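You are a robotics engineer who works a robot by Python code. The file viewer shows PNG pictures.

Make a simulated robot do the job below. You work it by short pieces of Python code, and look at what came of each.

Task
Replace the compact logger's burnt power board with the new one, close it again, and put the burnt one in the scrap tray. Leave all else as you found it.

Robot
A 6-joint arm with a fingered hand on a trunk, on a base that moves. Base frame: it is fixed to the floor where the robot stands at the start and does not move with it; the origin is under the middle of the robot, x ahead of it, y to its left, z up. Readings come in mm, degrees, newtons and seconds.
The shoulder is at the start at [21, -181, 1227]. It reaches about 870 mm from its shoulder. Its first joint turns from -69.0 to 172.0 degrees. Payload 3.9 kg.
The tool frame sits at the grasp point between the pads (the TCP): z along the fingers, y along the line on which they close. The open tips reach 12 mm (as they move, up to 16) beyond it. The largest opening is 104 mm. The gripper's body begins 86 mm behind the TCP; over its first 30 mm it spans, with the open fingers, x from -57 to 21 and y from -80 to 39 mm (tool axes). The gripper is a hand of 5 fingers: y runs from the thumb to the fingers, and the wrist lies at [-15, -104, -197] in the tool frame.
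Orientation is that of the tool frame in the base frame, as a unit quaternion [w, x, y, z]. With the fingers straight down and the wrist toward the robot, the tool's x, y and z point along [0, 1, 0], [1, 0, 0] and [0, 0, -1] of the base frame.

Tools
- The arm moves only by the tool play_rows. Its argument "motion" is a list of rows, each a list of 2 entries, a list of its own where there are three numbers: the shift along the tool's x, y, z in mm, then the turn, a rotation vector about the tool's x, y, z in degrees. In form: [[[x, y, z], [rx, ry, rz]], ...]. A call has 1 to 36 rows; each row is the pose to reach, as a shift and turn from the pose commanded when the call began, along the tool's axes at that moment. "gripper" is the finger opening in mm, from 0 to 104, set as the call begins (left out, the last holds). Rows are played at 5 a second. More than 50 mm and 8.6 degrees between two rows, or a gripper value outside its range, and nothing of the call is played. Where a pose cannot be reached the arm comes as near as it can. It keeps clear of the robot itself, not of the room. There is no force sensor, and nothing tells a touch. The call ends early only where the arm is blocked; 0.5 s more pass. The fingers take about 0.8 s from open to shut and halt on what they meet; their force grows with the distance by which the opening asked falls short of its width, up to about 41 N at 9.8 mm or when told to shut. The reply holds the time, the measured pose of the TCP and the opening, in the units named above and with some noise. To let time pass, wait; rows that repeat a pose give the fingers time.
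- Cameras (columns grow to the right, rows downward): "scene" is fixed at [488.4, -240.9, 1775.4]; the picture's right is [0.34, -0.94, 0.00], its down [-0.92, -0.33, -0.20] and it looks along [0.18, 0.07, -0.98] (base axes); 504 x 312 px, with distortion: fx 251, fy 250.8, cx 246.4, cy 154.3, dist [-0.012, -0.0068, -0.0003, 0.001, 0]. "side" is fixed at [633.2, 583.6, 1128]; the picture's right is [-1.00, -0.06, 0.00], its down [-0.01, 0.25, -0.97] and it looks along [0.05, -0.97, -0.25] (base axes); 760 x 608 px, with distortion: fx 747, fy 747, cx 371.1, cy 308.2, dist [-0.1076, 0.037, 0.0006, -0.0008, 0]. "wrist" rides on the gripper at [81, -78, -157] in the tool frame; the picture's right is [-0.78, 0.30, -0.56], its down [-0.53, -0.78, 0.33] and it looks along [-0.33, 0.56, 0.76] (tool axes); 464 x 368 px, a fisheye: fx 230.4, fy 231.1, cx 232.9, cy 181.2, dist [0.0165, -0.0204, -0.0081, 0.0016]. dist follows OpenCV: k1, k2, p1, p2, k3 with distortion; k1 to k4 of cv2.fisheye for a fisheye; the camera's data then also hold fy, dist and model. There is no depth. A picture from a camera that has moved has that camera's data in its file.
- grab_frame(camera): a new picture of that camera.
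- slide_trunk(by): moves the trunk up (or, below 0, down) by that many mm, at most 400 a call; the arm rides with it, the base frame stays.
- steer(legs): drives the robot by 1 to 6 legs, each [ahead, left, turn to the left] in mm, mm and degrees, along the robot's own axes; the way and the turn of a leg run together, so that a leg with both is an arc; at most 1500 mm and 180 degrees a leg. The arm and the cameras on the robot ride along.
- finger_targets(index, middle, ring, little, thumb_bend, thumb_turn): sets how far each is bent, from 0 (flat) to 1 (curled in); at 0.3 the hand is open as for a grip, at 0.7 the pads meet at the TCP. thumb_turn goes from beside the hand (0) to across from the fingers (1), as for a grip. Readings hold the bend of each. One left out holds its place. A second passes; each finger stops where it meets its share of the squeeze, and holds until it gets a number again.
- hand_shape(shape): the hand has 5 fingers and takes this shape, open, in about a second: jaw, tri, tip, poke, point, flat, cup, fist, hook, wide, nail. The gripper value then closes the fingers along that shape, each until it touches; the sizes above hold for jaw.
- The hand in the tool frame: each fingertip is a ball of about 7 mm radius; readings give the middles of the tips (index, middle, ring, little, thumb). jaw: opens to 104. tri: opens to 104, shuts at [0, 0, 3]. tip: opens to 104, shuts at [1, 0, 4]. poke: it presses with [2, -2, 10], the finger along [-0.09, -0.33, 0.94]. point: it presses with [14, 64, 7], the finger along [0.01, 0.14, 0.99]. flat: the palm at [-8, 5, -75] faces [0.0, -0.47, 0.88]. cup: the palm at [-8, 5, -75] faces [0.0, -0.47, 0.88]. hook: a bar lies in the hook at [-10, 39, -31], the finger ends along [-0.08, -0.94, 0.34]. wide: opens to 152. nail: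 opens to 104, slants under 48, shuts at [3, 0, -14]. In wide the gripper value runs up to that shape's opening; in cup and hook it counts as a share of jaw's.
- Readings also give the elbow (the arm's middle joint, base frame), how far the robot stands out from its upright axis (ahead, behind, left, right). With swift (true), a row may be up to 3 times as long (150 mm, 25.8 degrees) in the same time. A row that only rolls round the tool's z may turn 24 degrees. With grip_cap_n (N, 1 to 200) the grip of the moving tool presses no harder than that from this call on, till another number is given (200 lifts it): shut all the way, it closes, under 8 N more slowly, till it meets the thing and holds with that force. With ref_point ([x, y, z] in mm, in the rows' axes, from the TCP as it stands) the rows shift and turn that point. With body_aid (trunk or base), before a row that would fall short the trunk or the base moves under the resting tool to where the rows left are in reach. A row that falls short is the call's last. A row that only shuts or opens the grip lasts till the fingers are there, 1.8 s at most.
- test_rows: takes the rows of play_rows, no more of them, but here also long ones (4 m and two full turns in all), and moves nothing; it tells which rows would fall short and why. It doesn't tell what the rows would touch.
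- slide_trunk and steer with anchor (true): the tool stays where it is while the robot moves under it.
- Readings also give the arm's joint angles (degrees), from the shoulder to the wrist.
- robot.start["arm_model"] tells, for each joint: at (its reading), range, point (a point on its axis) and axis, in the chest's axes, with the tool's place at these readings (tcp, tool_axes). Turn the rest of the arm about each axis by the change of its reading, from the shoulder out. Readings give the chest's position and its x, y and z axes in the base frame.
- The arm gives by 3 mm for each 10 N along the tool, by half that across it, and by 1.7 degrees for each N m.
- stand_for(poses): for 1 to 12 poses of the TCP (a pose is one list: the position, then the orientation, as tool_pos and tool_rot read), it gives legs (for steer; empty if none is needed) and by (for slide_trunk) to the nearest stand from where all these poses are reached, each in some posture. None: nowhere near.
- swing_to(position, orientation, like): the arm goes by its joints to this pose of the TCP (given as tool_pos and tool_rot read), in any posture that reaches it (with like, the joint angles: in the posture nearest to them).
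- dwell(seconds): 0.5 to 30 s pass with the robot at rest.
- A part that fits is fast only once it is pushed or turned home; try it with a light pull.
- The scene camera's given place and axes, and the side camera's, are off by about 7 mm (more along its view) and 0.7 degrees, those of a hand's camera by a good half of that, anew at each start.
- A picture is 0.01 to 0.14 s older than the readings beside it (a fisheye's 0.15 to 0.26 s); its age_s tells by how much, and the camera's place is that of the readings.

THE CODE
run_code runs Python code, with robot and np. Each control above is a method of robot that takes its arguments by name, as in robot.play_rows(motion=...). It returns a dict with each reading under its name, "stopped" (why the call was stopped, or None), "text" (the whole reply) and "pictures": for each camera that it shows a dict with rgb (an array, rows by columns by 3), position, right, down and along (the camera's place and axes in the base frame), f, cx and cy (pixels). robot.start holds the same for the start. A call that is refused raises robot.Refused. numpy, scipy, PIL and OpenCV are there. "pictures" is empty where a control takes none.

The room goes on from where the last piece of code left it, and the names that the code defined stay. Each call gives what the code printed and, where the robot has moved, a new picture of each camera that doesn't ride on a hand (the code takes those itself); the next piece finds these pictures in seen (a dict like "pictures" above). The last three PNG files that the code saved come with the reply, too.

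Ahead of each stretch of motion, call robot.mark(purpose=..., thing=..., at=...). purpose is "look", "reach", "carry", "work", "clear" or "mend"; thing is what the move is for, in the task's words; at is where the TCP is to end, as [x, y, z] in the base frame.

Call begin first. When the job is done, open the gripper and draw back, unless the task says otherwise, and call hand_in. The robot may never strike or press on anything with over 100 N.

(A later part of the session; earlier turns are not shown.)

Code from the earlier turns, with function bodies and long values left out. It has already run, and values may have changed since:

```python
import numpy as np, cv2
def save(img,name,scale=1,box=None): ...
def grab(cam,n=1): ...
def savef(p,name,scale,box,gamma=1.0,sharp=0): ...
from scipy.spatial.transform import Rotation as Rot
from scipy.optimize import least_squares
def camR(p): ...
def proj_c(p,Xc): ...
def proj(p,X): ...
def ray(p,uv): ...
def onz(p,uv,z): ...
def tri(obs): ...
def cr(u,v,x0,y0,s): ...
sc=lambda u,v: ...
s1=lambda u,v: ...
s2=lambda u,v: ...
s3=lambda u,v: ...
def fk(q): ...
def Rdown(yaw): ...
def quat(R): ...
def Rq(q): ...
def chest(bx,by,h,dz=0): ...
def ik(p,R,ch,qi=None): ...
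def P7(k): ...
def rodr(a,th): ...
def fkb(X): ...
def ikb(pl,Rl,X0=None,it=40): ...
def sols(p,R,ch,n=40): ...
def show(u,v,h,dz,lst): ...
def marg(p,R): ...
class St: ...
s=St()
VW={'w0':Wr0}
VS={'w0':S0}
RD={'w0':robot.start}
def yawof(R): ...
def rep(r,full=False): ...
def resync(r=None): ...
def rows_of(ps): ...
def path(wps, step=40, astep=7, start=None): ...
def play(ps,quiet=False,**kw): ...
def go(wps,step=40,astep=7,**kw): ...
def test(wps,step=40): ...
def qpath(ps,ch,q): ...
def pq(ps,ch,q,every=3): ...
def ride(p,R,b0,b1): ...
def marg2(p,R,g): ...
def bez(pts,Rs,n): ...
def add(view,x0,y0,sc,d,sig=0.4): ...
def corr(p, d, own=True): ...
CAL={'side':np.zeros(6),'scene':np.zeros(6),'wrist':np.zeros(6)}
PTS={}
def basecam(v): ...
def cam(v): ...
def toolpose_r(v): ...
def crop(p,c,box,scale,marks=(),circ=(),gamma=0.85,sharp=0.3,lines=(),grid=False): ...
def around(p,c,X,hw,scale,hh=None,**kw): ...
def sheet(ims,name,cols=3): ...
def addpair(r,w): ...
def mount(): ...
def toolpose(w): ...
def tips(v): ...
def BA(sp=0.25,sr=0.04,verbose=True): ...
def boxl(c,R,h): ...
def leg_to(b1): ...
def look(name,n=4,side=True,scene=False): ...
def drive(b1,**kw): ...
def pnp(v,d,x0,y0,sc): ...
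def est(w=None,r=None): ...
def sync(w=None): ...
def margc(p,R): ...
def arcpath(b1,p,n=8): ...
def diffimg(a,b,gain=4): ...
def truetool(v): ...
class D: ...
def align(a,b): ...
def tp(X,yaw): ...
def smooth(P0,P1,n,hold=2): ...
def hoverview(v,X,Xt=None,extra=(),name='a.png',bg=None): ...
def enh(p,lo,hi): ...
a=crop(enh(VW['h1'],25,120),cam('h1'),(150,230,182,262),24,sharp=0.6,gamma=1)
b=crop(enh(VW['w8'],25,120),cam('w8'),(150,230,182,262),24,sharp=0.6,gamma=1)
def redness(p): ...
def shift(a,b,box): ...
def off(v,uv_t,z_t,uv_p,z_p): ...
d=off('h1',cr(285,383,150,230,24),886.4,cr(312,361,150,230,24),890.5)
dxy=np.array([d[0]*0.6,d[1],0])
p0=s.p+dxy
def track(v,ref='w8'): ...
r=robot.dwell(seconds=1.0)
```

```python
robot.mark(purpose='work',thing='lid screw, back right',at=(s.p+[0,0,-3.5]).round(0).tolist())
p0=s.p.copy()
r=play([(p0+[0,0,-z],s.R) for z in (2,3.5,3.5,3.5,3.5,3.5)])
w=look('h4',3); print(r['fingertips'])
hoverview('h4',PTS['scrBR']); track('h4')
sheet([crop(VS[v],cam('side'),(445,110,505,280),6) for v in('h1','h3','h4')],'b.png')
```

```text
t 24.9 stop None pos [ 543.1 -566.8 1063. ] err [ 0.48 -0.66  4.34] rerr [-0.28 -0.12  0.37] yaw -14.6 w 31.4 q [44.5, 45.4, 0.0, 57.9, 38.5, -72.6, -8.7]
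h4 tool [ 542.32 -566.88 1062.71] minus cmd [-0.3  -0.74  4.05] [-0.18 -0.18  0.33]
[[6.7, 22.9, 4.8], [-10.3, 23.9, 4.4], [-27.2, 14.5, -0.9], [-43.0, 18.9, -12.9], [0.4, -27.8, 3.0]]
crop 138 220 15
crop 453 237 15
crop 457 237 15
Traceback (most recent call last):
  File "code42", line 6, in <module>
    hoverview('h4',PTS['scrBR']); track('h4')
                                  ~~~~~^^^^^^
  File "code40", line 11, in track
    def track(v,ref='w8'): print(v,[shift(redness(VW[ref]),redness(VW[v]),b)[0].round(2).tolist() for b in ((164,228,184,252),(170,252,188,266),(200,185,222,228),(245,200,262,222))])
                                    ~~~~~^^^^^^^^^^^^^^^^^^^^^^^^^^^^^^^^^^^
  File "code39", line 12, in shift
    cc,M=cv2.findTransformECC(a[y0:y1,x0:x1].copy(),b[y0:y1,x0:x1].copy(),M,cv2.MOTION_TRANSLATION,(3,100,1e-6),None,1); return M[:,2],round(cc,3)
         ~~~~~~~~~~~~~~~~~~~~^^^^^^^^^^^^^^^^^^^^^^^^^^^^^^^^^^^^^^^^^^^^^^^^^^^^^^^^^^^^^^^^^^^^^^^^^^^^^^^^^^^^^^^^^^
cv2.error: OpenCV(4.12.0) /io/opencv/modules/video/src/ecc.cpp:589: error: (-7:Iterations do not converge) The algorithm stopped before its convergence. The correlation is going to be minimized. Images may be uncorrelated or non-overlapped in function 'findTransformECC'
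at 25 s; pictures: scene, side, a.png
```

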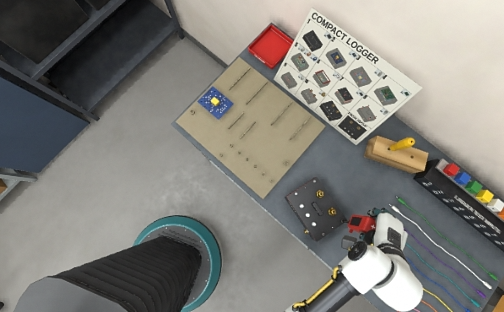

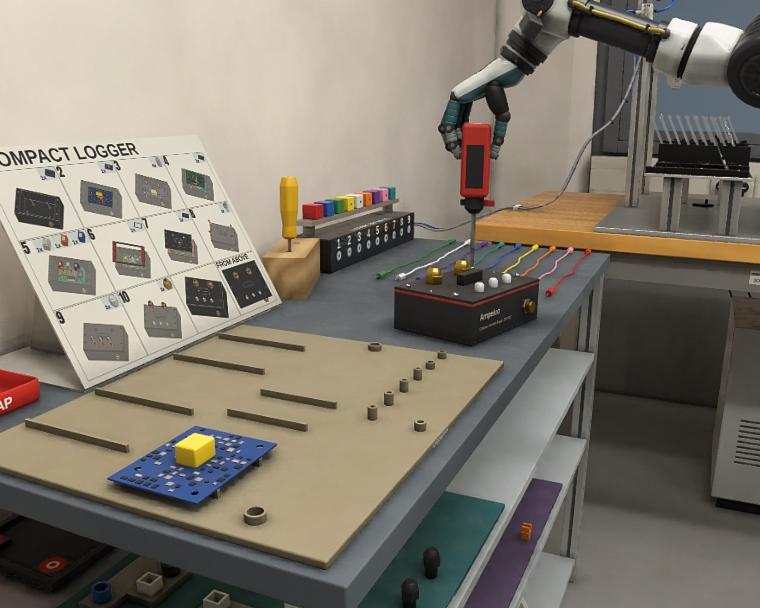

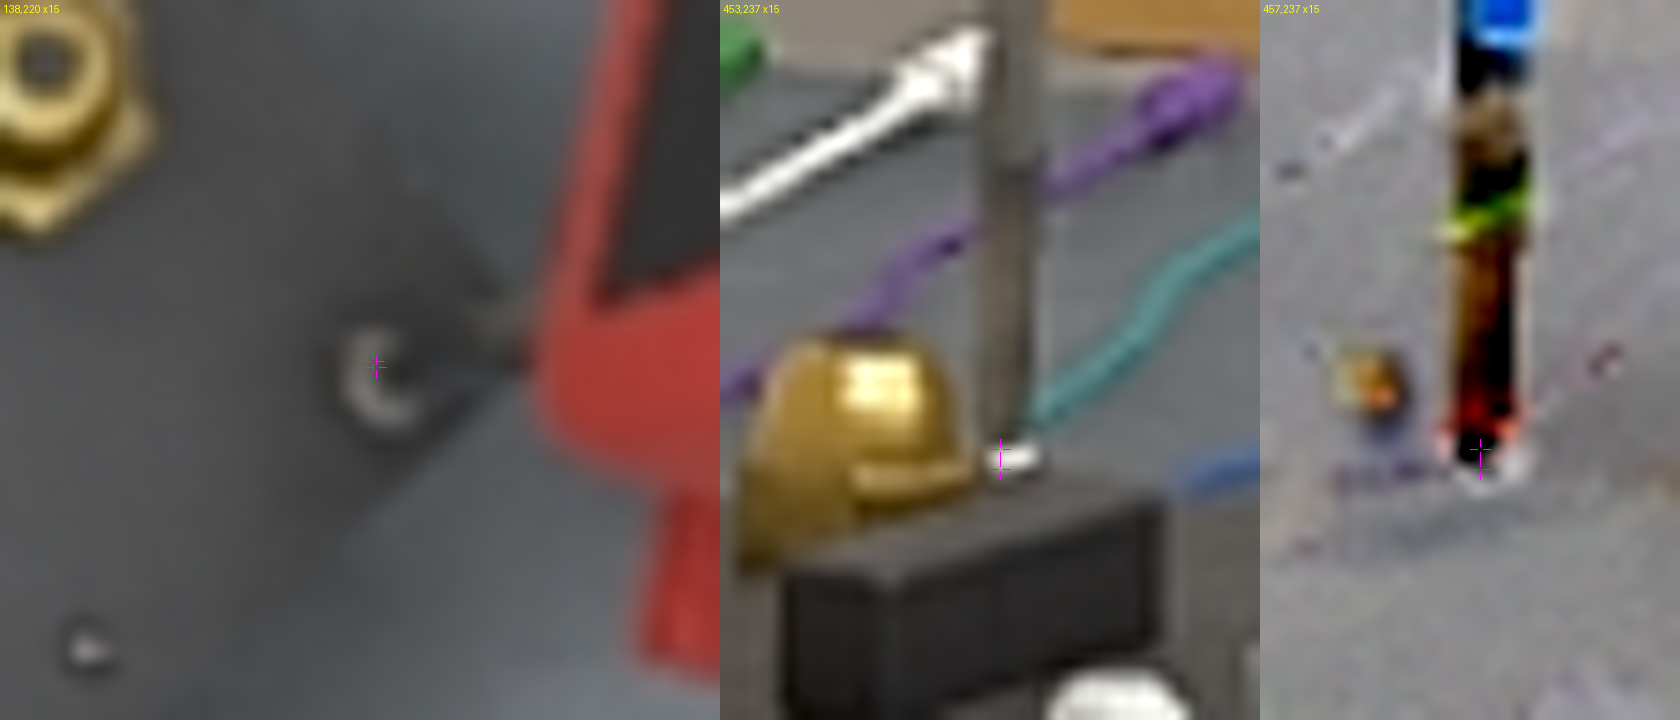

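```python
robot.mark(purpose='clear',thing='power screwdriver',at=(s.p+[0,0,40]).round(0).tolist())
p0=s.p.copy()
r=play([(p0+[0,0,z],s.R) for z in (5,12,24,35,40,40)])
w=look('h5',6); print(r['fingertips'])
sheet([crop(VW[v],cam(v),(130,150,290,290),5) for v in('h1','h4','h5')],'a.png',2)
sheet([crop(VS[v],cam('side'),(440,85,510,280),6) for v in('h1','h4','h5')],'b.png')
```

```text
t 26.5 stop None pos [ 543.6 -565.1 1098. ] err [ 0.98  1.04 -0.66] rerr [-0.17  0.12 -0.11] yaw -15.1 w 31.0 q [47.3, 46.0, 0.0, 60.4, 37.5, -77.4, -7.2]
h5 tool [ 542.69 -565.23 1097.26] minus cmd [ 0.07  0.91 -1.41] [-0.11  0.12 -0.06]
[[6.3, 23.2, 3.8], [-10.9, 22.5, 4.1], [-27.2, 14.5, -0.9], [-43.0, 18.9, -12.9], [3.7, -27.9, 2.5]]
at 27 s; pictures: scene, side, a.png, b.png
```

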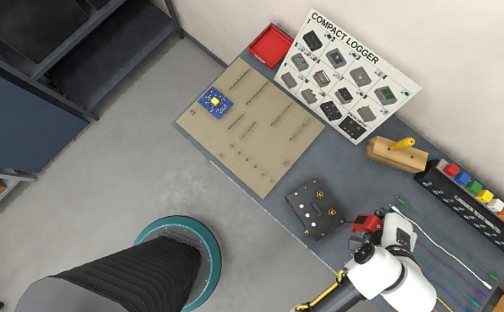

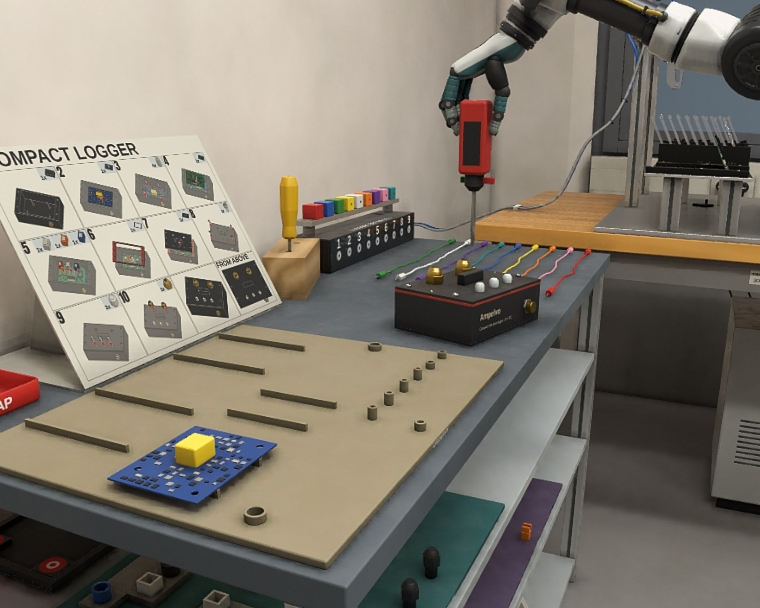

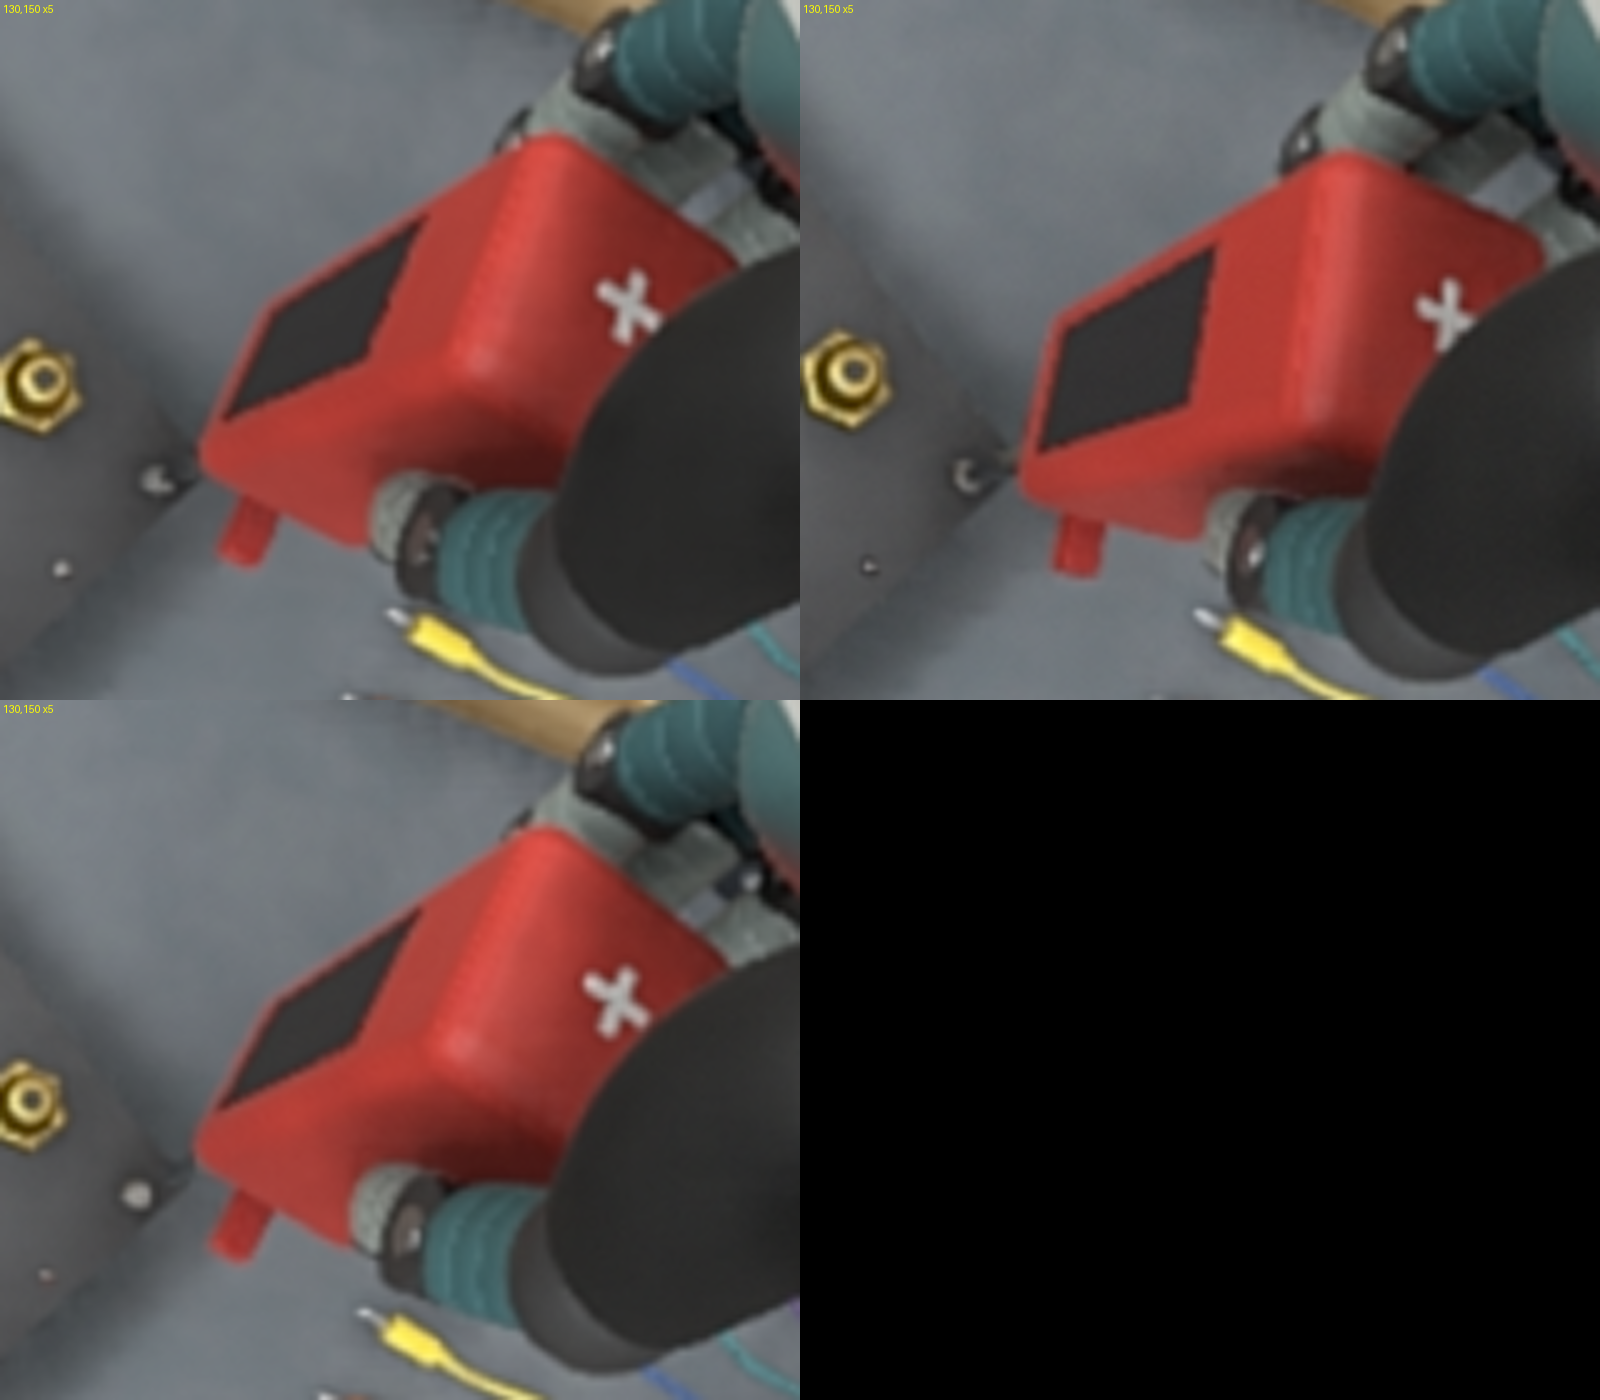

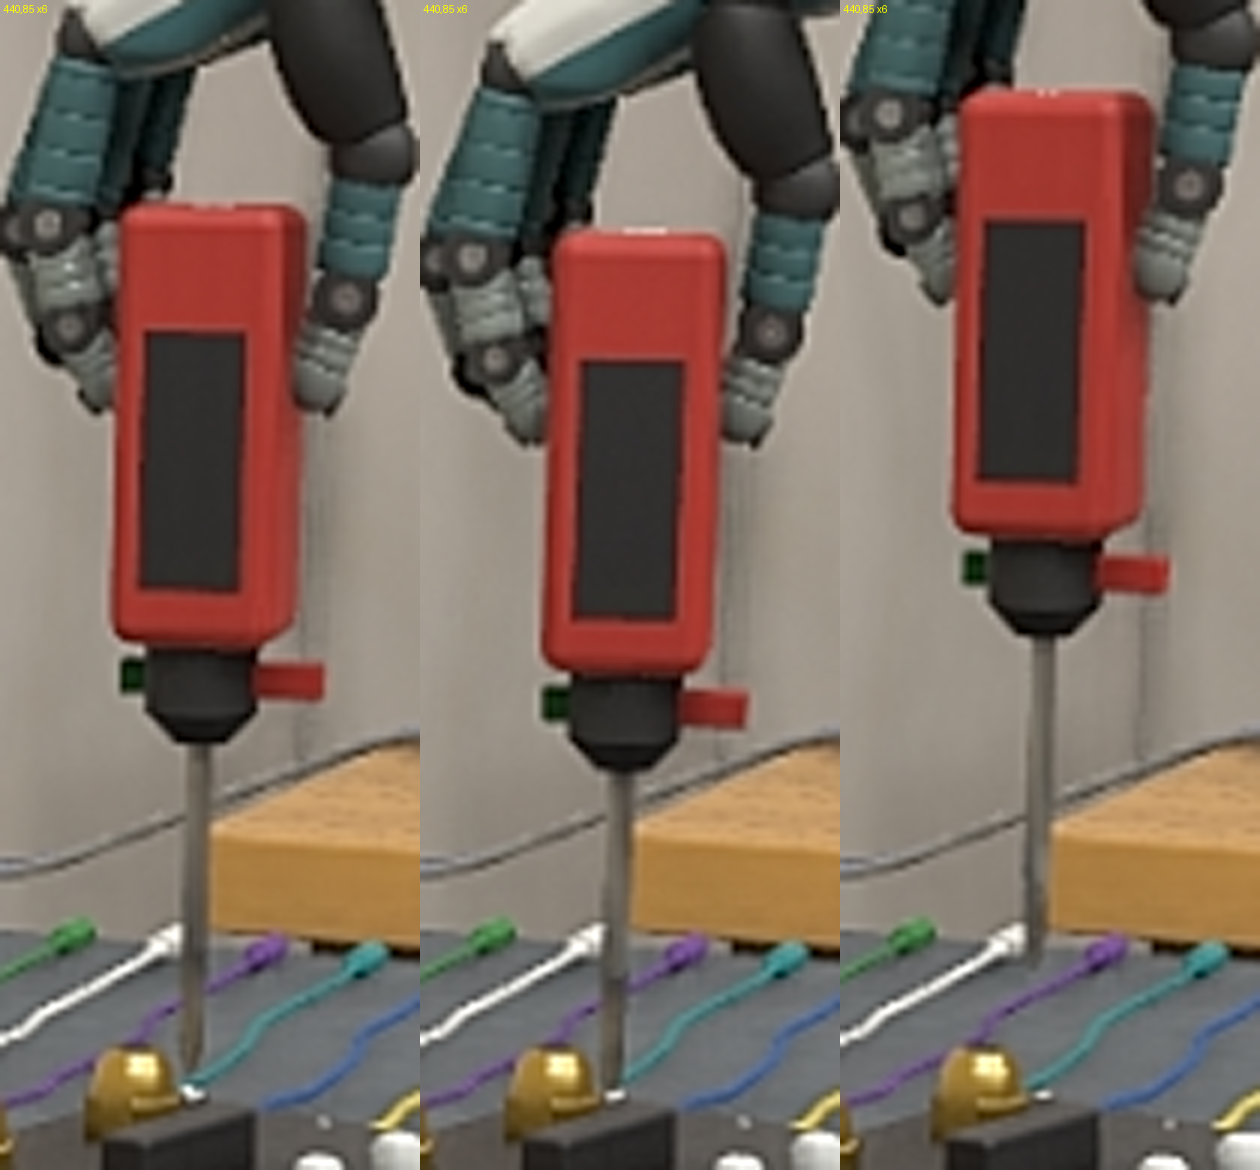

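```python
from scipy.ndimage import map_coordinates
DM=dict(px=20.3,py=13.0,z0=-185.5,z1=-117.5,top=-218.7)
def samp(img,uv): return map_coordinates(img,[uv[...,1],uv[...,0]],order=3,mode='nearest',prefilter=False) if False else map_coordinates(img,[uv[...,1],uv[...,0]],order=1,mode='nearest')
def edge_find(img,c,A,B,n,rng_=3.0,sign=0,lo=0.12,hi=0.88,ming=8):
    # sub-pixel edge points across the projected segment A-B; returns t, uv, normal
    t=np.linspace(lo,hi,n); X=A+(B-A)*t[:,None]; uv=proj(c,X); tg=proj(c,X+(B-A)*0.01)-uv; tg/=np.linalg.norm(tg,axis=1,keepdims=True); nr=np.c_[-tg[:,1],tg[:,0]]
    o=np.arange(-rng_-1.5,rng_+1.51,0.25)
    P=np.mean([samp(img,uv[:,None]+o[None,:,None]*nr[:,None]+k*tg[:,None]) for k in(-.7,0,.7)],0)
    g=np.gradient(P,axis=1)*4; g=np.abs(g) if sign==0 else g*sign
    out=[]
    for i in range(n):
        gi=np.convolve(g[i],np.ones(5)/5,'same'); j=6+np.argmax(gi[6:-6])
        if gi[j]<ming: continue
        w_=np.clip(g[i,j-6:j+7]-0.25*gi[j],0,None); out.append((t[i],uv[i]+nr[i]*(w_@o[j-6:j+7])/w_.sum(),nr[i]))
    return out
def padc(m): return np.array([[m['px'],-m['py'],m['z0']],[m['px'],m['py'],m['z0']],[m['px'],m['py'],m['z1']],[m['px'],-m['py'],m['z1']]])
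def pad_obs(img,c,T,m,rng_):
    Q=padc(m)@T[1].T+T[0]; ctr=proj(c,Q.mean(0))[0]; O=[]
    for i in range(4):
        A,B=Q[i],Q[(i+1)%4]; u=proj(c,[A,B]); tg=u[1]-u[0]; sg=1 if np.array([-tg[1],tg[0]])@(u.mean(0)-ctr)>0 else -1
        O+=[(i,)+e for e in edge_find(img,c,A,B,8 if i%2==0 else 12,rng_,sg,ming=5)]
    return O
def plus_obs(p,c,T,m):
    u=proj(c,T[0]+T[1]@[0,0,m['top']])[0]; f=p['f32']
    for k in range(2):
        yy,xx=np.mgrid[int(u[1])-11:int(u[1])+13,int(u[0])-11:int(u[0])+13]; g=f[yy,xx,1]; w_=np.clip(g-0.5*(np.median(g)+g.max()),0,None)>0
        w_=w_*np.clip((g-np.median(g))/(0.7*(g.max()-np.median(g))),0,1); u=np.array([(xx*w_).sum(),(yy*w_).sum()])/w_.sum()
    return u
def lum(p): return (p['f32']@np.array([.6,.3,.1],np.float32)).astype(np.float32)
def perturb(T,x,piv=np.array([0,0,-150.])):
    dR=Rot.from_rotvec(np.radians(x[3:6])).as_matrix(); R=T[1]@dR
    return T[0]+T[1]@(x[:3]+piv)-R@piv,R
def pad_res(O,c,T,m):
    if not O: return np.zeros(0)
    Q=padc(m)@T[1].T+T[0]; i=np.array([o[0] for o in O]); t=np.array([o[1] for o in O])[:,None]
    return np.einsum('ij,ij->i',proj(c,Q[i]+(Q[(i+1)%4]-Q[i])*t)-np.array([o[2] for o in O]),np.array([o[3] for o in O]))
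def fitdrv(v,Tt,side=True,show=None,ret_obs=False):
    # Tt: driver pose in the tool frame (first guess); returns refined pose in the tool frame
    p,R=toolpose(v); cw=corr(VW[v],CAL['wrist']); cs=cam('side'); iw,is_=lum(VW[v]),lum(VS[v]) if side else None
    sh=est(VW[v],RD[v])[0]-p
    W=lambda T,d=0:(p+R@T[0]+d,R@T[1])
    for rg in (4,2.5,1.5):
        Ow=pad_obs(iw,cw,W(Tt),DM,rg); Os=pad_obs(is_,cs,W(Tt,sh),DM,min(rg,2.5)) if side else []; pu=plus_obs(VW[v],cw,W(Tt),DM)
        def f(x):
            T=perturb(Tt,x); Tw=W(T)
            return np.r_[pad_res(Ow,cw,Tw,DM)/0.25,pad_res(Os,cs,W(T,x[6:9]),DM)/0.25,(proj(cw,Tw[0]+Tw[1]@[0,0,DM['top']])[0]-pu)/0.3,x[6:9]/1.0,x[:6]/5]
        r=least_squares(f,np.r_[np.zeros(6),sh],loss='soft_l1'); Tt=perturb(Tt,r.x); sh=r.x[6:9]
    if ret_obs: return Tt,sh,Ow,Os,pu
    print(v,'tip',Tt[0],'rot',np.degrees(Rot.from_matrix(Tt[1]).as_rotvec()),'shift',sh,'rms',np.sqrt((r.fun[:len(Ow)]**2).mean())*.25,np.sqrt((r.fun[len(Ow):len(Ow)+len(Os)]**2).mean())*.25 if Os else 0,'plus',r.fun[-11:-9]*.3,'tip px',proj(cw,W(Tt)[0])[0])
    return Tt,sh
T0=(D.tip.copy(),align(np.array([0,0,1.]),D.ax))
# joint fit of the model's sizes over three views
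vs=['w8','h1','h5']
for it in range(3):
    F={v:fitdrv(v,T0,ret_obs=True) for v in vs}
    keys=['px','py','z0','z1','top']
    def f(x):
        m={k:x[i] for i,k in enumerate(keys)}; res=[]
        for j,v in enumerate(vs):
            Tt,sh,Ow,Os,pu=F[v]; y=x[5+9*j:14+9*j]; T=perturb(Tt,y); p,R=toolpose(v); cw=corr(VW[v],CAL['wrist']); Tw=(p+R@T[0],R@T[1]); Ts=(Tw[0]+y[6:9],Tw[1])
            res+=[pad_res(Ow,cw,Tw,m)/.25,pad_res(Os,cam('side'),Ts,m)/.25,(proj(cw,Tw[0]+Tw[1]@[0,0,m['top']])[0]-pu)/.3,y[6:9]/1.]
            if v=='w8': res+=[(proj(cw,Tw[0])[0]-cr(310,352,150,230,24))/.15,(proj(cam('side'),Ts[0])[0]-cr(273,925,466,180,14))/[.15,.4]]
            if v=='h1': res+=[(proj(cam('side'),Ts[0])[0]-cr(223,412,457,237,15))/[.2,.4]]
        res.append([(m['px']-20.2)/.5]); return np.concatenate(res)
    r=least_squares(f,np.r_[[DM[k] for k in keys],np.concatenate([np.r_[np.zeros(6),F[v][1]] for v in vs])],loss='soft_l1')
    DM={k:r.x[i] for i,k in enumerate(keys)}; print(DM,r.cost)
for v in vs+['h3']: Tt,sh=fitdrv(v,T0)
Tt,sh=fitdrv('h5',T0)
def drvlines(v,Tt,sh=0):
    p,R=toolpose(v); P=lambda X:(np.array(X,float)@Tt[1].T+Tt[0])@R.T+p+sh
    Q=padc(DM); return [P(np.r_[Q,Q[:1]]),P([[0,0,0],[0,0,DM['top']]]),P([[0,-32,-102],[0,21.3,-102]])]
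a=crop(VW['h5'],corr(VW['h5'],CAL['wrist']),(145,170,275,280),7,lines=drvlines('h5',Tt)); b=crop(VS['h5'],cam('side'),(445,90,505,255),6,lines=drvlines('h5',Tt,sh)); sheet([a,b],'a.png')
```

```text
{'px': np.float64(21.21819063345736), 'py': np.float64(12.98947082526083), 'z0': np.float64(-189.54090372549192), 'z1': np.float64(-125.62599856886023), 'top': np.float64(-219.37129976661487)} 25.815908583082383
{'px': np.float64(21.211190454292613), 'py': np.float64(12.995488024983324), 'z0': np.float64(-189.53987271126923), 'z1': np.float64(-125.63701069886554), 'top': np.float64(-219.37038254611684)} 26.73288850699568
{'px': np.float64(21.21115179736989), 'py': np.float64(12.995533805540397), 'z0': np.float64(-189.5402834967721), 'z1': np.float64(-125.63738274276514), 'top': np.float64(-219.37025596704675)} 26.751894841161295
w8 tip [ -0.66  -1.71 179.25] rot [-0.22 -0.79  0.89] shift [ 0.74 -0.12 -0.04] rms 0.10477992570838501 0.09521315548752447 plus [-0.03  0.08] tip px [162.06 244.76]
h1 tip [ -1.48  -1.77 178.56] rot [-0.25 -0.94  0.74] shift [ 1.02 -0.11  0.08] rms 0.11353662506235866 0.10318668701553234 plus [-0.03 -0.08] tip px [162.65 245.01]
h5 tip [ -2.41  -1.4  179.27] rot [-0.36 -1.65  4.01] shift [ 1.99 -0.07  0.76] rms 0.11848826185870015 0.08628693138420815 plus [ 0.11 -0.02] tip px [163.16 245.12]
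h3 tip [ -1.76  -0.89 178.29] rot [-0.5  -0.99 -1.53] shift [1.24 0.14 0.14] rms 0.11470349685971987 0.09958039675974999 plus [-0.08  0.05] tip px [163.11 244.56]
h5 tip [ -2.41  -1.4  179.27] rot [-0.36 -1.65  4.01] shift [ 1.99 -0.07  0.76] rms 0.11848826185870015 0.08628693138420815 plus [ 0.11 -0.02] tip px [163.16 245.12]
at 27 s; pictures: a.png
```

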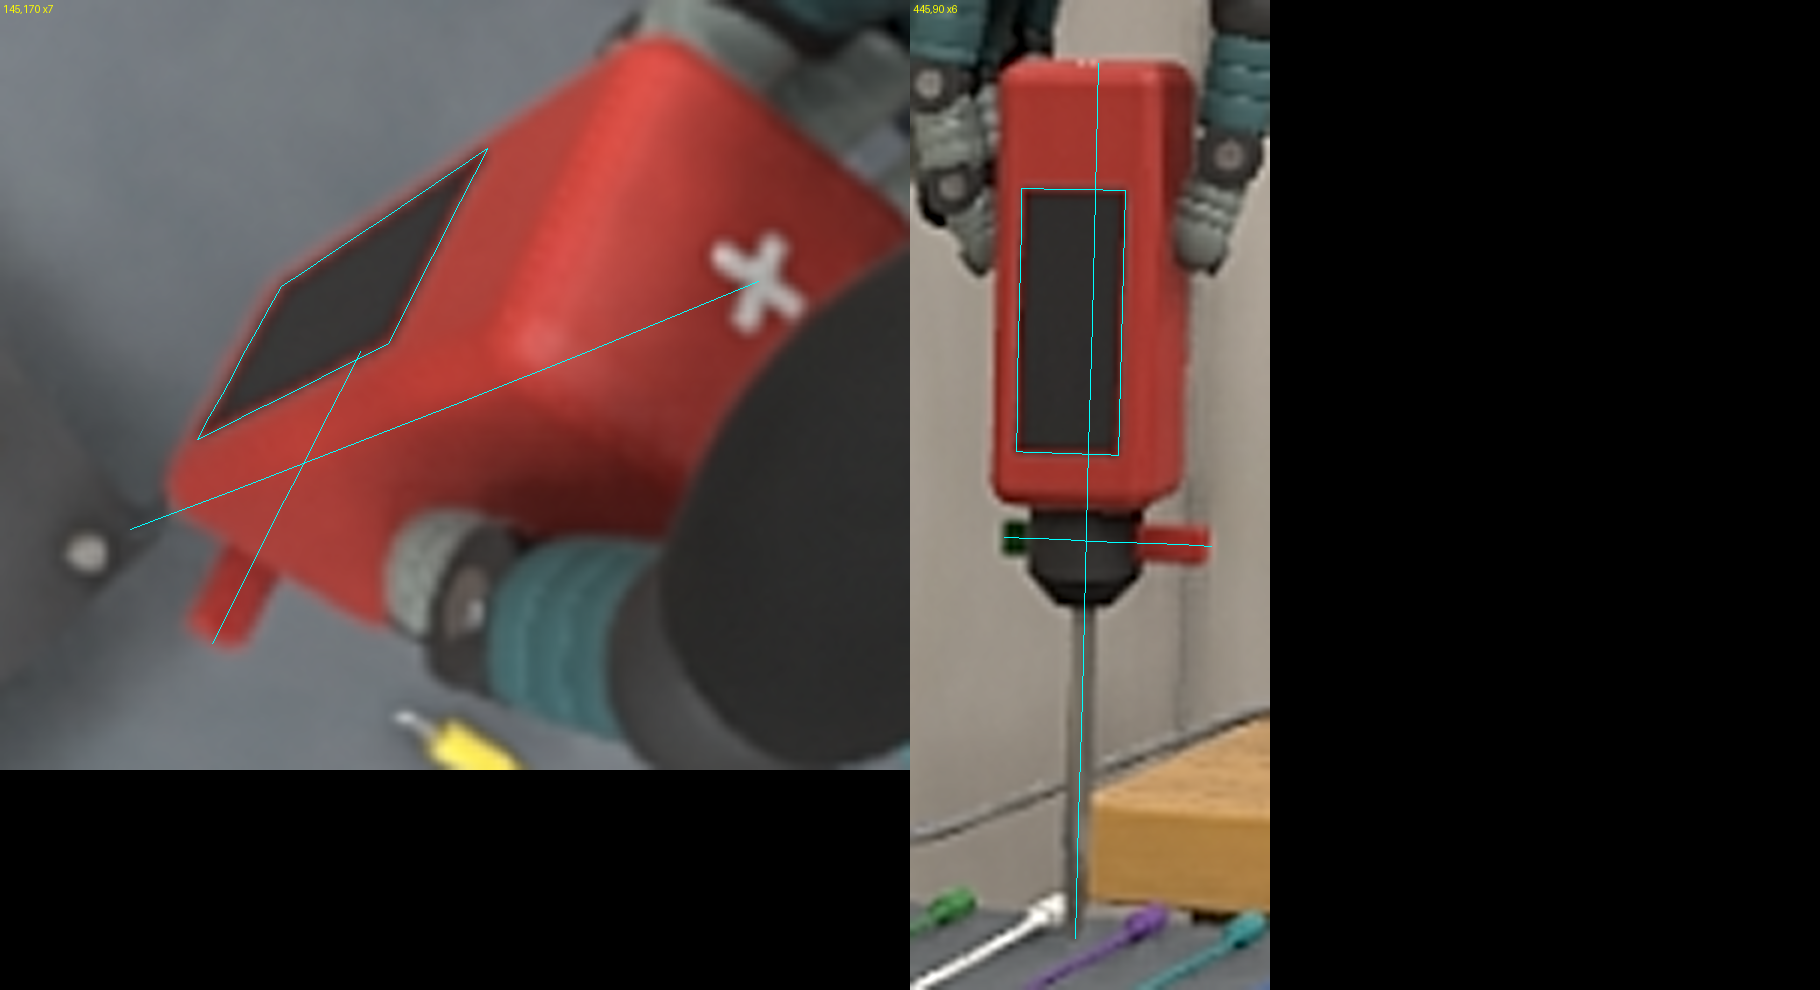

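```python
D.T=Tt
La=(PTS['scrBL']+PTS['scrFL']-PTS['scrBR']-PTS['scrFR']); La[2]=0; La/=np.linalg.norm(La); Lb=np.array([La[1],-La[0],0]); Lc=np.mean([PTS[k] for k in('lidBL','lidBR','lidFL','lidFR')],0); LR=np.c_[La,Lb,[0,0,1]]
print(La,Lb,Lc,np.degrees(np.arctan2(Lb[1],Lb[0])))
for k in ('lidBL','lidBR','lidFL','lidFR','scrBL','scrBR','scrFL','scrFR','pinL','pinR','gl1','gl2','lp1','lp2','lp3'): print(k,LR.T@(PTS[k]-Lc))
def dpose(X,Rd,pt=(0,0,0)):
    # tool pose that puts the driver point pt at X with driver orientation Rd
    R=Rd@D.T[1].T; return np.array(X,float)-R@(D.T[0]+D.T[1]@np.array(pt,float)),R
def Rx(a): return Rot.from_euler('x',a,degrees=True).as_matrix()
sync(VW['h5'])
BWa=s.last['robot x, y, heading']; chW=(np.array(s.last['chest position']),np.array(s.last['chest axes']).T)
for nm,(a,b),yaw in (('left',(82,-8),0),('back',(0,55),-37)):
    X=Lc+LR@[a,b,0]; Rd=Rdown(yaw)@Rx(-54); T=dpose(X,Rd,(0,-32,-97.3)); print(nm,X,T[0],'tip',T[0]+T[1]@D.T[0])
    Th=(T[0]+Rd[:,1]*8,T[1])
    ps=bez([s.p,(s.p+Th[0])/2+[0,0,60],Th[0]],[s.R,Th[1]],12)+[T]
    pq(ps,chW,s.last['joint angles'],2)
    print([ (p+R@D.T[0]).round(0).tolist() for p,R in ps])
    print(robot.test_rows(motion=rows_of(ps))['text'])
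```

```text
[0.61 0.79 0.  ] [ 0.79 -0.61  0.  ] [ 552.84 -471.77  882.55] -37.36942978919691
lidBL [90.7  65.05  0.01]
lidBR [-90.49  64.74  -0.01]
lidFL [ 89.68 -65.02  -0.01]
lidFR [-89.89 -64.76   0.01]
scrBL [82.18 47.97  3.81]
scrBR [-80.25  48.09   3.81]
scrFL [ 81.65 -32.01   3.82]
scrFR [-80.58 -32.14   3.82]
pinL [81.75  7.59  1.89]
pinR [-80.44   7.72   1.56]
gl1 [36.39 36.24 23.14]
gl2 [-35.61  35.83  23.48]
lp1 [ 35.97 -40.68  12.44]
lp2 [  0.15 -40.71  12.46]
lp3 [-35.74 -40.47  12.44]
left [ 596.25 -401.75  882.55] [ 550.24 -404.37  958.66] tip [ 693.78 -401.75  851.25]
0 [ 544. -557. 1097.] -14 [ 42.  48.  66.  41. -74.  -5.] 41 [ 185. -375. 1194.]
2 [ 546. -533. 1090.] -11 [ 28.  53.  79.  49. -63.   2.] 52 [ 133. -393. 1176.]
4 [ 548. -501. 1074.] -8 [ 12.  57.  89.  50. -44.   9.] 55 [  81. -406. 1169.]
6 [ 550. -468. 1046.] -4 [  2.  54.  92.  44. -24.  12.] 52 [  51. -397. 1146.]
8 [ 553. -437. 1011.] 0 [-1. 47. 90. 47. -9. -1.] 54 [  39. -370. 1111.]
10 [ 554. -413.  978.] 5 [ -2.  46.  90.  91.  -2. -47.] -10 [  36. -365. 1106.]
11 [ 555. -404.  965.] 7 [ -2.  42.  91.  81.  -1. -42.] -21 [  34. -349. 1090.]
12 [ 550. -404.  959.] 7 [ -3.  40.  91.  76.  -1. -38.] -22 [  31. -344. 1086.]
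[[550.0, -558.0, 917.0], [562.0, -549.0, 916.0], [577.0, -537.0, 914.0], [594.0, -523.0, 910.0], [611.0, -507.0, 906.0], [628.0, -491.0, 901.0], [645.0, -473.0, 894.0], [660.0, -456.0, 887.0], [673.0, -440.0, 879.0], [684.0, -424.0, 871.0], [693.0, -412.0, 864.0], [698.0, -402.0, 858.0], [694.0, -402.0, 851.0]]
would fall short: row 11, 12, 13 (row 11: the arm can't take that pose from this posture; short by 15.0 mm and 3.0 degrees; another posture of the arm reaches the last pose; with body_aid the robot looks for a place from which the rows are in reach)
fingertips at the last pose, as now bent (base frame): [[566.0, -398.0, 976.0], [567.0, -415.0, 977.0], [560.0, -431.0, 973.0], [553.0, -447.0, 983.0], [535.0, -404.0, 936.0]]
back [ 596.55 -505.16  882.55] [ 558.23 -479.56  958.66] tip [ 674.44 -563.85  851.25]
0 [ 544. -561. 1097.] -16 [ 42.  47.  65.  39. -74.  -4.] 41 [ 187. -373. 1193.]
2 [ 547. -548. 1090.] -18 [ 29.  50.  78.  38. -64.   8.] 51 [ 144. -383. 1168.]
4 [ 551. -532. 1074.] -21 [ 17.  50.  86.  26. -50.  23.] 58 [ 104. -382. 1143.]
6 [ 555. -515. 1046.] -24 [  9.  44.  86.   2. -36.  41.] 58 [  81. -357. 1107.]
8 [ 558. -499. 1011.] -27 [  7.  37.  76. -38. -22.  74.] 60 [  73. -326. 1078.]
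10 [ 561. -487.  978.] -29 [  7.  35.  64. -89. -21. 125.] 47 [  75. -319. 1073.]
12 [ 558. -480.  959.] -30 [   7.   33.   60. -102.  -25.  137.] 35 [  77. -312. 1068.]
[[549.0, -565.0, 917.0], [561.0, -565.0, 916.0], [575.0, -565.0, 914.0], [589.0, -565.0, 910.0], [605.0, -565.0, 906.0], [620.0, -566.0, 901.0], [634.0, -566.0, 894.0], [647.0, -567.0, 887.0], [658.0, -567.0, 879.0], [667.0, -567.0, 871.0], [674.0, -567.0, 864.0], [678.0, -567.0, 858.0], [674.0, -564.0, 851.0]]
every row is in reach
fingertips at the last pose, as now bent (base frame): [[575.0, -484.0, 976.0], [566.0, -499.0, 977.0], [551.0, -508.0, 973.0], [535.0, -516.0, 983.0], [547.0, -471.0, 936.0]]
at 27 s; pictures: scene, side
```

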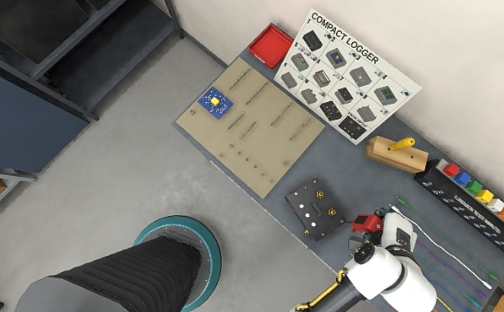

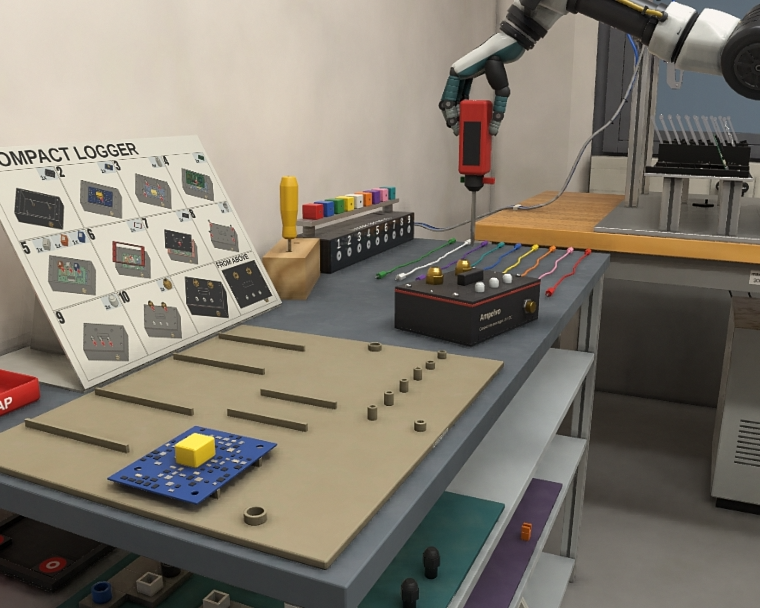

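```python
def cloud(red=-21.3):
    P=[]
    for z in np.arange(-219,-111,4):
        for t in np.linspace(-20,20,9): P+=[(t,-20.5,z),(20.5,t,z),(-20.5,t,z)]
    for x in np.linspace(-20,20,9):
        for y in np.linspace(-20,20,9): P.append((x,y,-111.5))
    for z,r_ in [(-108,14.6),(-100,14.6),(-93,14.6),(-89,10),(-85,6)]+[(z,3) for z in range(-80,1,5)]:
        for a in np.linspace(0,6.28,16): P.append((r_*np.cos(a),r_*np.sin(a),z))
    for y,z,r_ in((-27,-176,8),(-35,-200,10),(-42,-230,13)):
        for a in np.linspace(0,6.28,12): P.append((r_*np.cos(a),y+r_*np.sin(a),z+4))
    return np.array(P)
CL=cloud()
def clear(Pw):
    Q=(Pw-Lc)@LR; ds=[]
    def cyl(c,r_,h): d=np.hypot(Q[:,0]-c[0],Q[:,1]-c[1])-r_; e=Q[:,2]-h; return np.where((d>0)&(e>0),np.hypot(d,e),np.maximum(d,e)).min()
    def box(hx,hy,h): d=np.maximum(np.abs(Q[:,0])-hx,np.abs(Q[:,1])-hy); e=Q[:,2]-h; return np.where((d>0)&(e>0),np.hypot(d,e),np.maximum(d,e)).min()
    return dict(gl=min(min(cyl((a,36),14,10),cyl((a,36),10.5,20),cyl((a,36),7,24)) for a in(-36,36)),lp=min(cyl((a,-40.5),7.5,14) for a in(-36,0,36)),scr=min(cyl((a,b),4,4) for a in(-81,81) for b in(48,8,-32)),h=box(25,6,16),lid=box(90.5,65,0),tab=Q[:,2].min()+56)
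for (a,b),yaw in [((-62,56),-10),((-62,56),5),((-62,57),15),((-66,57),0),((82,-12),20),((82,28),30),((82,-12),35),((-82,28),-75),((-82,-12),-90),((64,56),-55),((64,56),-70)]:
    X=Lc+LR@[a,b,0]; Rd=Rdown(yaw)@Rx(-54); T=dpose(X,Rd,(0,-32,-97.3)); Te=(T[0]-Rd[:,1]*10.7,T[1])
    Th=(T[0]+Rd[:,1]*8,T[1]); ps=bez([s.p,(s.p+Th[0])/2+[0,0,60],Th[0]],[s.R,Th[1]],10)+[T,Te]
    o=qpath(ps,chW,s.last['joint angles']); Q=np.array([x[0] for x in o])
    Pw=(CL@D.T[1].T+D.T[0])@Te[1].T+Te[0]
    print((a,b),yaw,Q[-1],'minmarg',min(x[1] for x in o),'maxstep',np.abs(np.diff(Q,axis=0)).max(),{k:round(float(v),1) for k,v in clear(Pw).items()})
```

```text
(-62, 56) -10 [ 6. 41. 49.  3. 33. 36.] minmarg -8 maxstep 81.0 {'gl': -0.6, 'lp': 51.0, 'scr': 5.6, 'h': 26.5, 'lid': 3.0, 'tab': 13.6}
(-62, 56) 5 [  27.   51.   22.  149.  -64. -113.] minmarg -34 maxstep 32.0 {'gl': 3.4, 'lp': 60.1, 'scr': 6.8, 'h': 29.0, 'lid': 3.0, 'tab': 13.6}
(-62, 57) 15 [  40.   49.    8.  136.  -82. -108.] minmarg -112 maxstep 45.0 {'gl': 5.5, 'lp': 66.3, 'scr': 7.6, 'h': 30.8, 'lid': 3.0, 'tab': 13.6}
(-66, 57) 0 [  26.   51.   22.  154.  -57. -118.] minmarg 7 maxstep 40.0 {'gl': 6.1, 'lp': 60.1, 'scr': 5.7, 'h': 31.2, 'lid': 3.0, 'tab': 13.6}
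(82, -12) 20 [  19.   46.   45.  144.  -56. -108.] minmarg 20 maxstep 27.0 {'gl': 30.8, 'lp': 16.9, 'scr': 4.1, 'h': 18.8, 'lid': 3.0, 'tab': 13.6}
(82, 28) 30 [  48.   41.   10.  125.  -86. -109.] minmarg -99 maxstep 31.0 {'gl': 1.5, 'lp': 33.3, 'scr': 5.4, 'h': 16.9, 'lid': 3.0, 'tab': 13.6}
(82, -12) 35 [  47.   42.    8.  123.  -91. -111.] minmarg -81 maxstep 31.0 {'gl': 27.0, 'lp': 16.0, 'scr': 5.4, 'h': 19.0, 'lid': 3.0, 'tab': 13.6}
(-82, 28) -75 [ 17.  19.  53. -82. -61. 109.] minmarg 38 maxstep 18.0 {'gl': 8.3, 'lp': 20.2, 'scr': 3.1, 'h': 21.9, 'lid': 3.0, 'tab': 13.6}
(-82, -12) -90 [ 24.  13.  45. -82. -77. 108.] minmarg 30 maxstep 18.0 {'gl': 32.0, 'lp': 16.7, 'scr': 3.5, 'h': 19.6, 'lid': 3.0, 'tab': 13.6}
(64, 56) -55 [ 22.  14.  48. -97. -45. 115.] minmarg 33 maxstep 22.0 {'gl': -0.6, 'lp': 46.7, 'scr': 5.4, 'h': 25.5, 'lid': 3.0, 'tab': 13.6}
(64, 56) -70 [ 36.   9.  27. -99. -62. 119.] minmarg 12 maxstep 21.0 {'gl': 2.9, 'lp': 55.3, 'scr': 5.5, 'h': 29.0, 'lid': 3.0, 'tab': 13.6}
at 27 s; pictures: none, as the robot has not moved
```

```python
XF=Lc+LR@[-81,-12,0]; RdF=Rdown(-78)@Rx(-54); TF=dpose(XF,RdF,(0,-32,-97.3)); Th=(TF[0]+RdF[:,1]*7,TF[1])
ps=bez([s.p,(s.p+Th[0])/2+[0,0,62],Th[0]+[0,0,40],Th[0]],[s.R,Th[1]],13)+[Th]
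pq(ps,chW,s.last['joint angles'],2)
CL0=cloud()
for p,R in ps[::2]:
    Pw=(CL0@D.T[1].T+D.T[0])@R.T+p; print((p+R@D.T[0]).round(0),{k:round(float(v)) for k,v in clear(Pw).items()})
print(onz(cam('scene'),[sc(780,1052),sc(805,1017),sc(834,985),sc(857,950),sc(885,917),sc(908,882)],826))
t=robot.test_rows(motion=rows_of(ps))['text']; print(t)
if t.startswith('every'):
    robot.mark(purpose='work',thing="power screwdriver's direction slide",at=Th[0].round(0).tolist())
    r=play(ps); w=look('f1',5); print(r['fingertips'])
    Tf,_=fitdrv('f1',D.T,side=False)
    crop(VW['f1'],cam('f1'),(90,170,280,330),7,lines=drvlines('f1',Tf),marks=[XF,PTS['pinR'],PTS['scrFR'],PTS['scrBR']]).save('a.png')
    crop(VS['f1'],cam('side'),(420,170,620,330),7,lines=drvlines('f1',Tf),marks=[XF]).save('b.png')
```

```text
0 [ 539. -560. 1096.] -18 [ 41.  48.  68.  37. -75.  -1.] 40 [ 181. -374. 1188.]
2 [ 527. -544. 1087.] -25 [ 25.  50.  84.  30. -69.  18.] 46 [ 130. -383. 1159.]
4 [ 512. -526. 1067.] -33 [ 13.  47.  93.   9. -64.  38.] 51 [  93. -371. 1125.]
6 [ 499. -508. 1036.] -43 [  8.  37.  93. -19. -62.  54.] 51 [  78. -326. 1079.]
8 [ 489. -496. 1004.] -53 [  7.  27.  85. -47. -60.  72.] 50 [  78. -278. 1049.]
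10 [ 484. -490.  979.] -63 [  9.  21.  73. -67. -62.  91.] 44 [  92. -247. 1038.]
12 [ 483. -488.  964.] -71 [ 13.  18.  62. -79. -67. 103.] 41 [ 112. -232. 1038.]
13 [ 483. -488.  964.] -71 [ 13.  18.  62. -79. -67. 103.] 41 [ 112. -232. 1038.]
[ 542. -566.  917.] {'gl': 37, 'lp': 92, 'scr': 31, 'h': 57, 'lid': 35, 'tab': 91}
[ 544. -569.  911.] {'gl': 37, 'lp': 94, 'scr': 24, 'h': 56, 'lid': 28, 'tab': 84}
[ 543. -577.  897.] {'gl': 40, 'lp': 94, 'scr': 11, 'h': 60, 'lid': 14, 'tab': 70}
[ 538. -588.  881.] {'gl': 44, 'lp': 75, 'scr': 12, 'h': 66, 'lid': 7, 'tab': 52}
[ 530. -602.  866.] {'gl': 44, 'lp': 51, 'scr': 19, 'h': 48, 'lid': 15, 'tab': 38}
[ 522. -617.  858.] {'gl': 38, 'lp': 39, 'scr': 23, 'h': 39, 'lid': 20, 'tab': 30}
[ 515. -628.  857.] {'gl': 35, 'lp': 33, 'scr': 15, 'h': 35, 'lid': 18, 'tab': 28}
[[ 409.17 -636.69  826.  ]
 [ 445.36 -649.67  826.  ]
 [ 480.69 -666.92  826.  ]
 [ 517.11 -678.58  826.  ]
 [ 553.81 -695.17  826.  ]
 [ 591.13 -707.21  826.  ]]
every row is in reach
fingertips at the last pose, as now bent (base frame): [[493.0, -504.0, 981.0], [477.0, -509.0, 982.0], [459.0, -505.0, 979.0], [442.0, -502.0, 989.0], [481.0, -475.0, 941.0]]
t 29.5 stop None pos [ 482.5 -489.4  966. ] err [-0.37 -0.97  1.68] rerr [ 0.08 -0.01  0.18] yaw -71.1 w 30.7 q [12.4, 18.4, 0.0, 63.2, -78.2, -66.5, 102.5]
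f1 tool [ 482.79 -489.08  966.21] minus cmd [-0.08 -0.66  1.89] [ 0.04 -0.    0.18]
[[6.9, 21.4, 4.2], [-9.6, 23.0, 3.6], [-27.2, 14.5, -0.9], [-43.0, 18.9, -12.9], [-0.2, -29.4, 2.3]]
f1 tip [  2.84  -5.89 173.84] rot [ 0.22 -0.03 -3.44] shift [0. 0. 0.] rms 0.32753023259840935 0 plus [ 2.22 -0.22] tip px [159.91 245.85]
at 30 s; pictures: scene, side, a.png, b.png
```

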